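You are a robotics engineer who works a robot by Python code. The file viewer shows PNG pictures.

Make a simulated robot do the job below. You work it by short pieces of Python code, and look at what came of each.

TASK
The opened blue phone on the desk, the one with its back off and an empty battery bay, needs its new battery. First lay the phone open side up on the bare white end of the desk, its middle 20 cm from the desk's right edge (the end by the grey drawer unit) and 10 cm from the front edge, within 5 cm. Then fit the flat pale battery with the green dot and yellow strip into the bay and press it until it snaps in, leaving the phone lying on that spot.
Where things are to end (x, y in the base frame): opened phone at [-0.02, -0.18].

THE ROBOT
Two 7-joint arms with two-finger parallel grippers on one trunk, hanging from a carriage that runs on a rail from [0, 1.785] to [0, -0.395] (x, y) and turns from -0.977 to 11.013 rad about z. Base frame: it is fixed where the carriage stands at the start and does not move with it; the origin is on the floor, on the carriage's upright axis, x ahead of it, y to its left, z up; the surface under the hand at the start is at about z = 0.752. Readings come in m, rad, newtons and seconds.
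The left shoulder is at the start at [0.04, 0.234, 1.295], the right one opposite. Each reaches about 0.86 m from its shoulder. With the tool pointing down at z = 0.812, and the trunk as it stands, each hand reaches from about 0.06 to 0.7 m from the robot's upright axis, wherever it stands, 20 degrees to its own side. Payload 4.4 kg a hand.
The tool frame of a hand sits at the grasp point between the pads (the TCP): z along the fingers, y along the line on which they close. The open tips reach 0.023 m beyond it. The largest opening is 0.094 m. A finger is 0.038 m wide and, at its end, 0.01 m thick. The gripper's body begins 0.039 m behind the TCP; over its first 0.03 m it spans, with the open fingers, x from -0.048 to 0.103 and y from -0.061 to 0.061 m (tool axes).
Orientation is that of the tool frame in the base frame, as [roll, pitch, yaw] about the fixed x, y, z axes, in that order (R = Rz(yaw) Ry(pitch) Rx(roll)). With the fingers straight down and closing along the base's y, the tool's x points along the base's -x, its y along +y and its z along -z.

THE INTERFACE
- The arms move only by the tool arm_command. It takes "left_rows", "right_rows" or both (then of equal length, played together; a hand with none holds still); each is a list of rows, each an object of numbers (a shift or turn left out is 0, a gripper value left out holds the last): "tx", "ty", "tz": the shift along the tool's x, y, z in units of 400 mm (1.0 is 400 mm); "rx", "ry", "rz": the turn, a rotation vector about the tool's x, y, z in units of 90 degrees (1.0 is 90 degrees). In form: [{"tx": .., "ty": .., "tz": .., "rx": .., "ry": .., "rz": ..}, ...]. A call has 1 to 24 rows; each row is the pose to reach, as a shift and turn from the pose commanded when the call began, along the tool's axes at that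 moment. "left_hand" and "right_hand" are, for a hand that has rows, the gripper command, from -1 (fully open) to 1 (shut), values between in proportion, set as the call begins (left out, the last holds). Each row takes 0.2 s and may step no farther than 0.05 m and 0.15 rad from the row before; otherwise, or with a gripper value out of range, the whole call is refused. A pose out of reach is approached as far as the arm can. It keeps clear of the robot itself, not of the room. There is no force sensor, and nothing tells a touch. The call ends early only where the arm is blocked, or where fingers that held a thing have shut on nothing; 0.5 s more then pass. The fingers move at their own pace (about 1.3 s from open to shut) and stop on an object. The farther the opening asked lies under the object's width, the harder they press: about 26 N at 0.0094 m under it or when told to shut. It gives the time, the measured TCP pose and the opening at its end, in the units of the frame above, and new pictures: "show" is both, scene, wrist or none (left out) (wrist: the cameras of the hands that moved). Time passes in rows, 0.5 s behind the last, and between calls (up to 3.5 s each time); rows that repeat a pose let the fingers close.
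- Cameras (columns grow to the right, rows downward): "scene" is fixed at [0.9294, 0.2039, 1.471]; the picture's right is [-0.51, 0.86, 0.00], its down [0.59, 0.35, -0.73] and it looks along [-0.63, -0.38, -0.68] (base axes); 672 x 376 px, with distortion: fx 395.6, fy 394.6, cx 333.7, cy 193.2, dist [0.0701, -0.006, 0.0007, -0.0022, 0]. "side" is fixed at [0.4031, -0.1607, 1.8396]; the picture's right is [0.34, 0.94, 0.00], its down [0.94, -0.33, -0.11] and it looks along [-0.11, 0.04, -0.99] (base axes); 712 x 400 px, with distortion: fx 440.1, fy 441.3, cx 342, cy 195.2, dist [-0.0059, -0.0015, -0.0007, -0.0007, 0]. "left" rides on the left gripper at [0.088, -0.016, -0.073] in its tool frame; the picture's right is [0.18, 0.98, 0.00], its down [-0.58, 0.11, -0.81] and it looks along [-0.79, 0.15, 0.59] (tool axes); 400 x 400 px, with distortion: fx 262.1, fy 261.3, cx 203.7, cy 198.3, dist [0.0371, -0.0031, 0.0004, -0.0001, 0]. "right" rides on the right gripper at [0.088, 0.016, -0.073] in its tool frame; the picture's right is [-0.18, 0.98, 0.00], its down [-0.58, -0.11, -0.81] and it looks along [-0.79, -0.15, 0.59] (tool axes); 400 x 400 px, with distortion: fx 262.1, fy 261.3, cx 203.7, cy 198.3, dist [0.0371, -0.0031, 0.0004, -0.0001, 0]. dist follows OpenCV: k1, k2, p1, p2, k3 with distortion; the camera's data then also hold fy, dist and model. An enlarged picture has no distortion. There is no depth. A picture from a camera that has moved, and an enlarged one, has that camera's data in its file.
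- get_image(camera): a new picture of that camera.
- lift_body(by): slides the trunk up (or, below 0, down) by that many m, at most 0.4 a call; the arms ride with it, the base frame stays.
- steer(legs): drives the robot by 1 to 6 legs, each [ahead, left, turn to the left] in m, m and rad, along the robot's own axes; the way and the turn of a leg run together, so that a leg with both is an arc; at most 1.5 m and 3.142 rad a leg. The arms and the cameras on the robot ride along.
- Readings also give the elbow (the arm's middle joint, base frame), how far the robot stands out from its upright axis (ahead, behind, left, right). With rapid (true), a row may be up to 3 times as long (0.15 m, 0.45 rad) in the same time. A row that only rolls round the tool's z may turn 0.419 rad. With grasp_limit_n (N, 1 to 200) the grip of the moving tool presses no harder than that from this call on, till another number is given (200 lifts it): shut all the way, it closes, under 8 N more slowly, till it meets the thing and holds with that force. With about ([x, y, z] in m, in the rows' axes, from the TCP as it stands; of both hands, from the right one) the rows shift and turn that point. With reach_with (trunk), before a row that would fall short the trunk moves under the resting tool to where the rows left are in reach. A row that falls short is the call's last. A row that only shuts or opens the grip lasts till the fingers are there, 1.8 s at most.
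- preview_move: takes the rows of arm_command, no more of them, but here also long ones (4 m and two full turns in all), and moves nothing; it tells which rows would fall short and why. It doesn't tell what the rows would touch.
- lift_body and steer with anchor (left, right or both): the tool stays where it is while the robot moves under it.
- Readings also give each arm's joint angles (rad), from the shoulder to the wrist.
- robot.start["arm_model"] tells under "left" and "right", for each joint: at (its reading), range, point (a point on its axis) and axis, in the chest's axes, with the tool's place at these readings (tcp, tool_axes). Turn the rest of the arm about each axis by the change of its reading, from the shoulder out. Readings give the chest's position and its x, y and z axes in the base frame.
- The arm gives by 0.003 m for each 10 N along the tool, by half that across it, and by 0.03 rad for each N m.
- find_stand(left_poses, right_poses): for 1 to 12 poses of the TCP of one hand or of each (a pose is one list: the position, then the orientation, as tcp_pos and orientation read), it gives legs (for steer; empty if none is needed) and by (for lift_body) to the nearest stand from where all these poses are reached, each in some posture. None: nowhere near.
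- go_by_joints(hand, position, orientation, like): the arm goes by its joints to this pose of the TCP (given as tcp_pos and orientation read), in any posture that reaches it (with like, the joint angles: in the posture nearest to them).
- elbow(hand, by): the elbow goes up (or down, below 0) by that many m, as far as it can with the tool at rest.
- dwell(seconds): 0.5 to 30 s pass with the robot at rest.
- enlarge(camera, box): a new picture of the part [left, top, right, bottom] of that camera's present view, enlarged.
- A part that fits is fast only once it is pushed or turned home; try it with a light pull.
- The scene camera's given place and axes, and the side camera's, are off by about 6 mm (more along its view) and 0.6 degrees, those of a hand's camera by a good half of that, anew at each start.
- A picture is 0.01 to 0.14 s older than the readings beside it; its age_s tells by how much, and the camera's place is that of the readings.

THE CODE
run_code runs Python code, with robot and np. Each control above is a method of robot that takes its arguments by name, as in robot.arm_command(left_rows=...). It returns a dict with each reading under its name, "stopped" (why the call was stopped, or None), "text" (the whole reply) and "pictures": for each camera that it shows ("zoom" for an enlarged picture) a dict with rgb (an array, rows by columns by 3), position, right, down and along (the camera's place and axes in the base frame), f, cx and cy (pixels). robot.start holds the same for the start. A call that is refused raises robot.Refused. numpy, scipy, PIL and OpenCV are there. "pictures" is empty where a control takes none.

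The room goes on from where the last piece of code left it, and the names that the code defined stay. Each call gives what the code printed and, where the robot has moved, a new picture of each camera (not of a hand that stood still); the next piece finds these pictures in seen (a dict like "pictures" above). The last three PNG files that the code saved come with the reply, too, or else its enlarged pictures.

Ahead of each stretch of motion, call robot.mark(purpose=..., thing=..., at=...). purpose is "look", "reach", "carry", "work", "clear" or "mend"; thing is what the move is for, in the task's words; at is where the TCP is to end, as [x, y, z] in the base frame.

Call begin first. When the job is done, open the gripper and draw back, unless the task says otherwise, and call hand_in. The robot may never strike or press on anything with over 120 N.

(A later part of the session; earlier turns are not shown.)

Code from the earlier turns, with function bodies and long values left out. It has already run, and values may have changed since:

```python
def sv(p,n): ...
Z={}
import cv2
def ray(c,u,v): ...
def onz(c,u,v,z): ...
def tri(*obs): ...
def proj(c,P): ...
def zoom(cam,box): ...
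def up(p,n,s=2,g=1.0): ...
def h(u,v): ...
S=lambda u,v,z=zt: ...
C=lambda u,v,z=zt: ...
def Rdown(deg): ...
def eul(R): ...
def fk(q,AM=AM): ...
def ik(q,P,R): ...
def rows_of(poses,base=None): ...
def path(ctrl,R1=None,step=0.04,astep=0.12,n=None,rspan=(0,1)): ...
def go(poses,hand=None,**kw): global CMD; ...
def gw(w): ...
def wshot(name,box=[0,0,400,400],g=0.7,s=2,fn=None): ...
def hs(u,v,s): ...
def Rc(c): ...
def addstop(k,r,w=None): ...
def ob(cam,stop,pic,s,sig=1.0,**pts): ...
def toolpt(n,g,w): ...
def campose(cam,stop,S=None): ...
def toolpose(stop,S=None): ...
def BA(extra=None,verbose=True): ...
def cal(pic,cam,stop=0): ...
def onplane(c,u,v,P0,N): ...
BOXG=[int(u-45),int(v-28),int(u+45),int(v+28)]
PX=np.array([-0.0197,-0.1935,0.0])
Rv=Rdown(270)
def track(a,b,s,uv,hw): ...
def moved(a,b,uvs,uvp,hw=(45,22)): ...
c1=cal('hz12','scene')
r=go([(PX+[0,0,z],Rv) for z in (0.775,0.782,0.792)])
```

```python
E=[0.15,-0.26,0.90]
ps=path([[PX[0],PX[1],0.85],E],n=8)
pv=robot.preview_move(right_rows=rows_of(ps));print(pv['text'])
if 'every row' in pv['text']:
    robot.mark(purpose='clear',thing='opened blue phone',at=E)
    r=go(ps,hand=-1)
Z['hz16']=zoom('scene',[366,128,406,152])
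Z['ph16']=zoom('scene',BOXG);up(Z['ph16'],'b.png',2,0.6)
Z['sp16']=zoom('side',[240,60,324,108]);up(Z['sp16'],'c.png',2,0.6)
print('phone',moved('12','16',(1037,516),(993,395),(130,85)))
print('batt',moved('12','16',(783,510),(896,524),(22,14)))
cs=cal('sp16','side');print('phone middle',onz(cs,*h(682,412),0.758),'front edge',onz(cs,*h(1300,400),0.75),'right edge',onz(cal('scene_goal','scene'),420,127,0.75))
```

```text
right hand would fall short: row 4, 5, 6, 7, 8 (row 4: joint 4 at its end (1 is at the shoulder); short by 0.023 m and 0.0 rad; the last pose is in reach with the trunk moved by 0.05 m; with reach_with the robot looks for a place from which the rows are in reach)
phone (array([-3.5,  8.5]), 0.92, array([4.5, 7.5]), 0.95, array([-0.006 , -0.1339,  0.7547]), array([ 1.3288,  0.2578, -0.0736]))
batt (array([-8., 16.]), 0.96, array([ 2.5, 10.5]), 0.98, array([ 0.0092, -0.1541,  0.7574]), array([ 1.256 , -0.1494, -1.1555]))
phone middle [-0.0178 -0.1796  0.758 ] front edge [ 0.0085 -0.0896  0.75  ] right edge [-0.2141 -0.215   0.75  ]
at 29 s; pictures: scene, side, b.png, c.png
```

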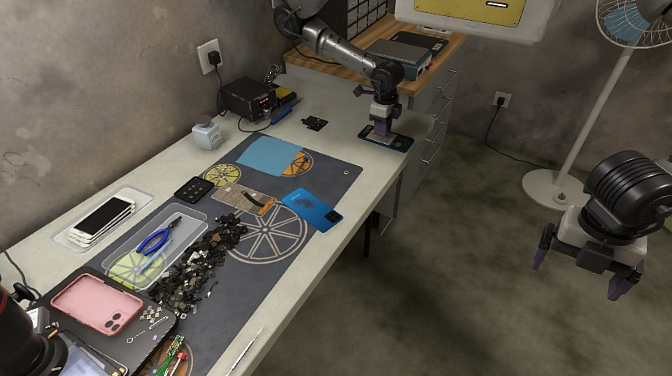

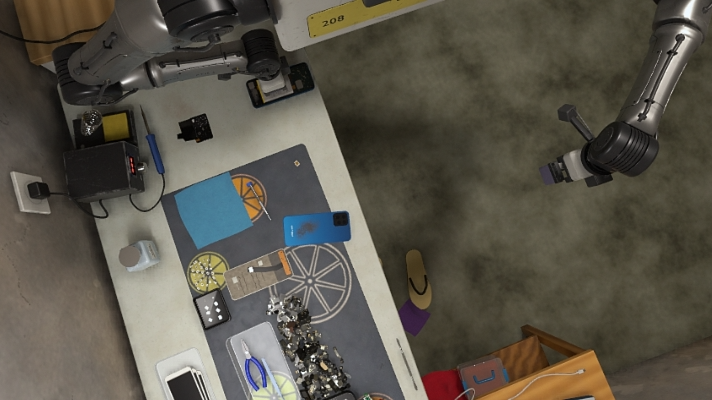

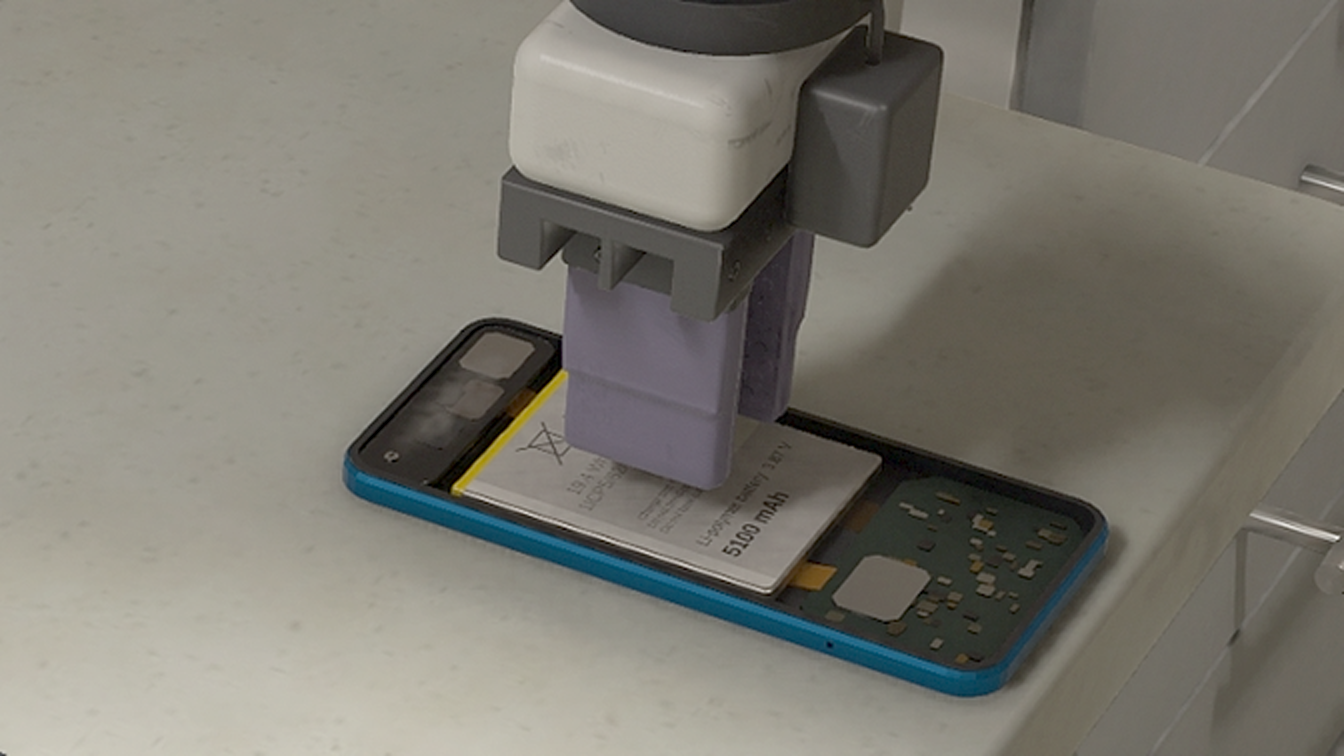

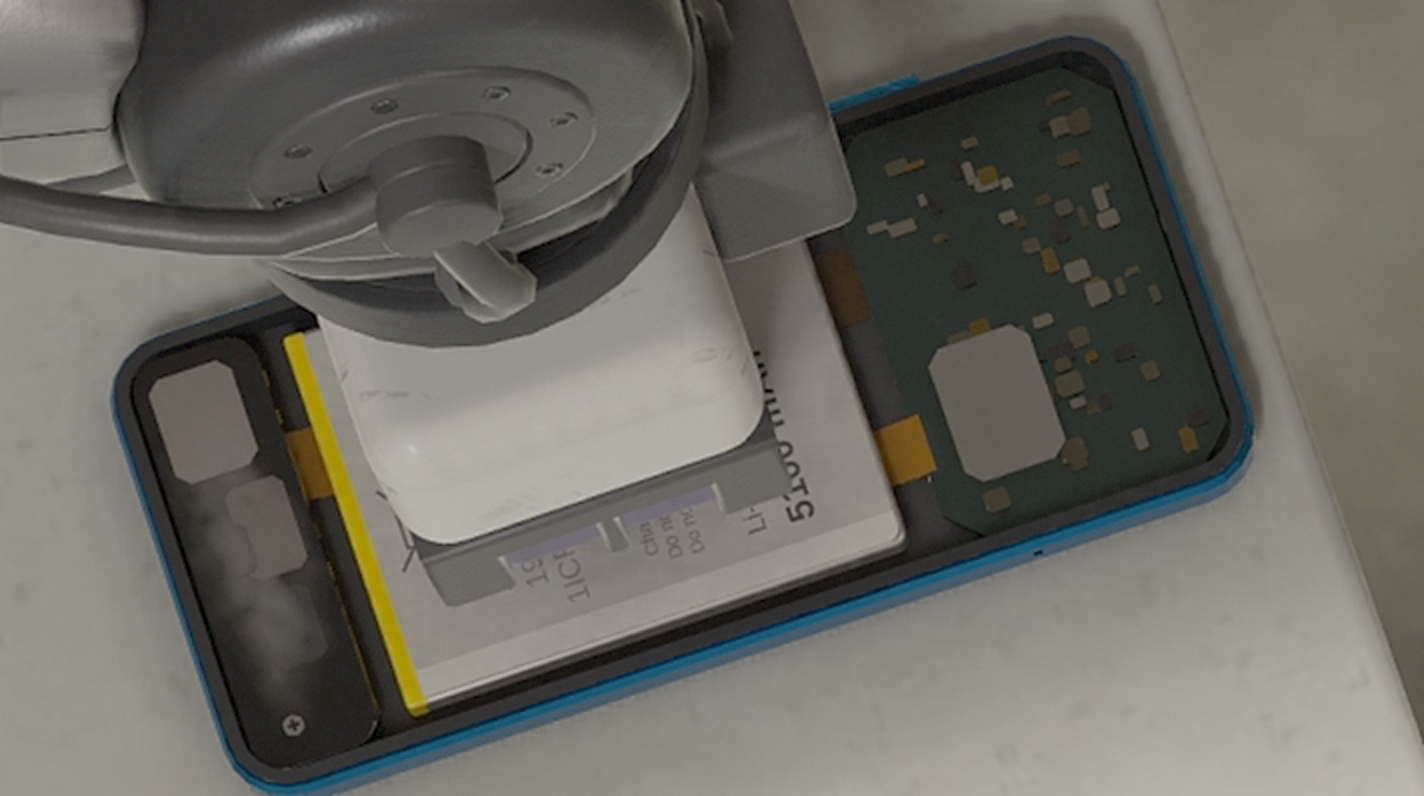

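```python
E=[0.22,-0.25,0.885]
ps=path([[PX[0],PX[1],0.83],[0.13,-0.225,0.84],E],n=9)
pv=robot.preview_move(right_rows=rows_of(ps));print(pv['text'])
if 'every row' in pv['text']:
    robot.mark(purpose='clear',thing='opened blue phone',at=E)
    r=go(ps,hand=-1)
Z['hz16']=zoom('scene',[366,128,406,152])
Z['ph16']=zoom('scene',BOXG);up(Z['ph16'],'b.png',2,0.6)
Z['sp16']=zoom('side',[240,60,324,108]);up(Z['sp16'],'c.png',2,0.6)
print('phone',moved('12','16',(1037,516),(993,395),(130,85)))
print('batt',moved('12','16',(783,510),(896,524),(22,14)))
```

```text
every row is in reach
stopped None t 31.3 cmd [ 0.22  -0.25   0.885] meas [0.2193, -0.2499, 0.8851] rot err [-0.005  -0.0016  0.0028] w 0.0939
  q [0.15, 1.052, -1.021, 2.429, 0.613, -1.518, -0.367] elbow [0.0866, -0.5453, 1.091] chest [-0.0, -0.0013, 1.2955]
phone (array([-3.5,  8.5]), 0.88, array([4.5, 7.5]), 0.94, array([-0.006 , -0.1339,  0.7547]), array([ 1.3288,  0.2578, -0.0736]))
batt (array([-7.5, 16. ]), 0.59, array([ 3.5, 11. ]), 0.89, array([ 0.0092, -0.1541,  0.7574]), array([ 1.4374, -0.03  , -0.9977]))
at 31 s; pictures: scene, right, side, b.png, c.png
```

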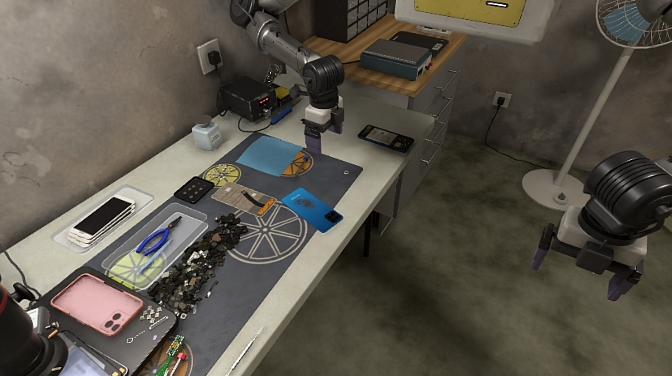

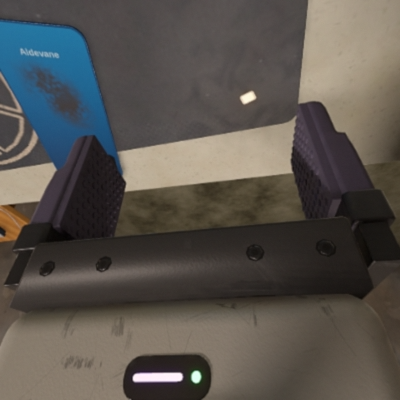

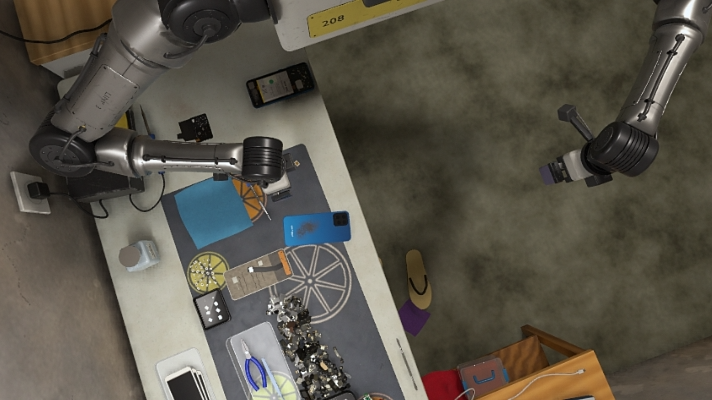

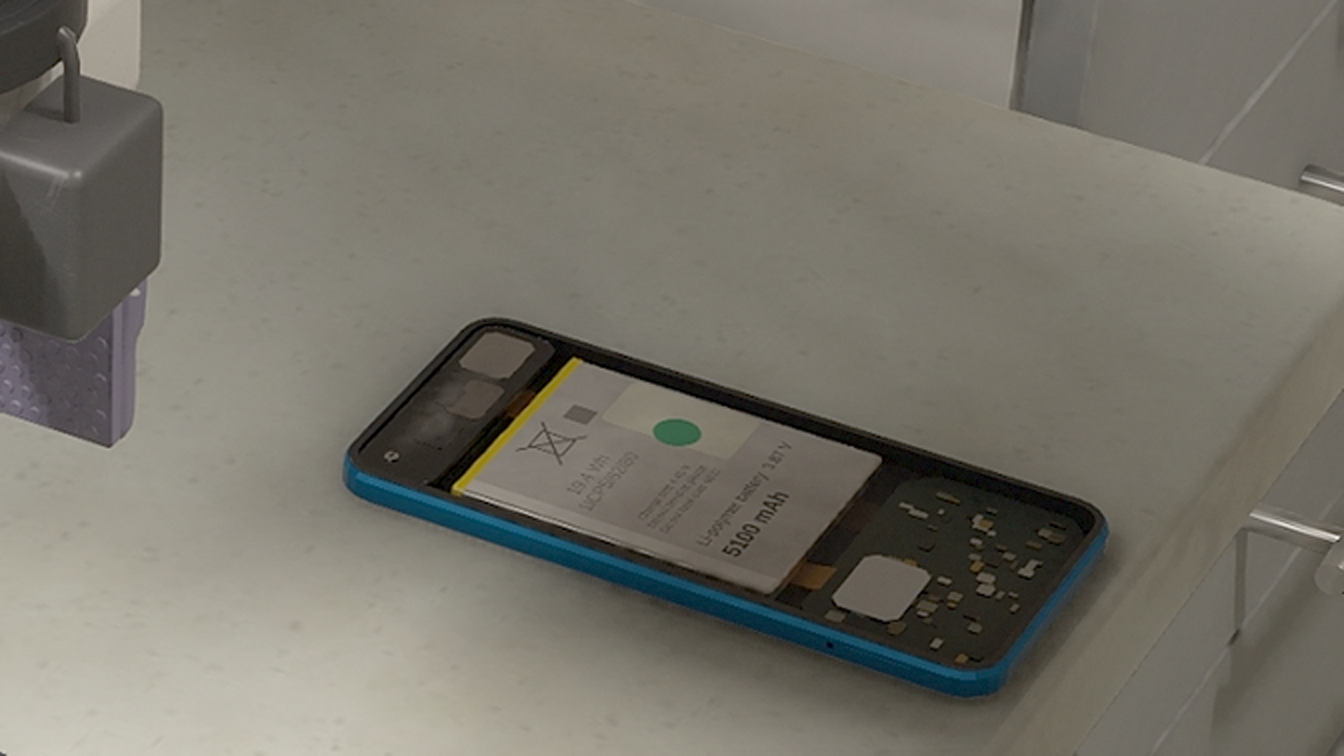

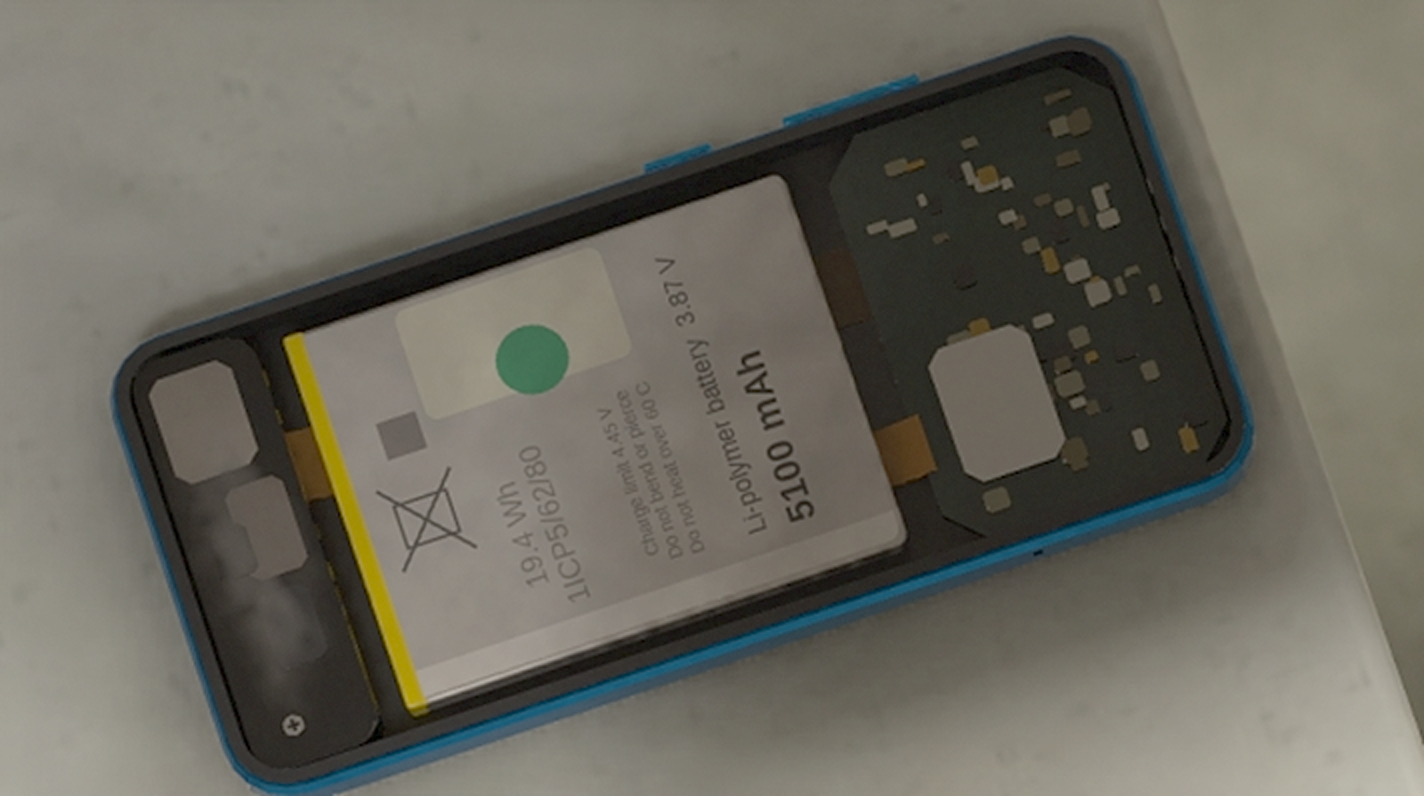

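Request:
hand_in()

```text
Handed in.
```

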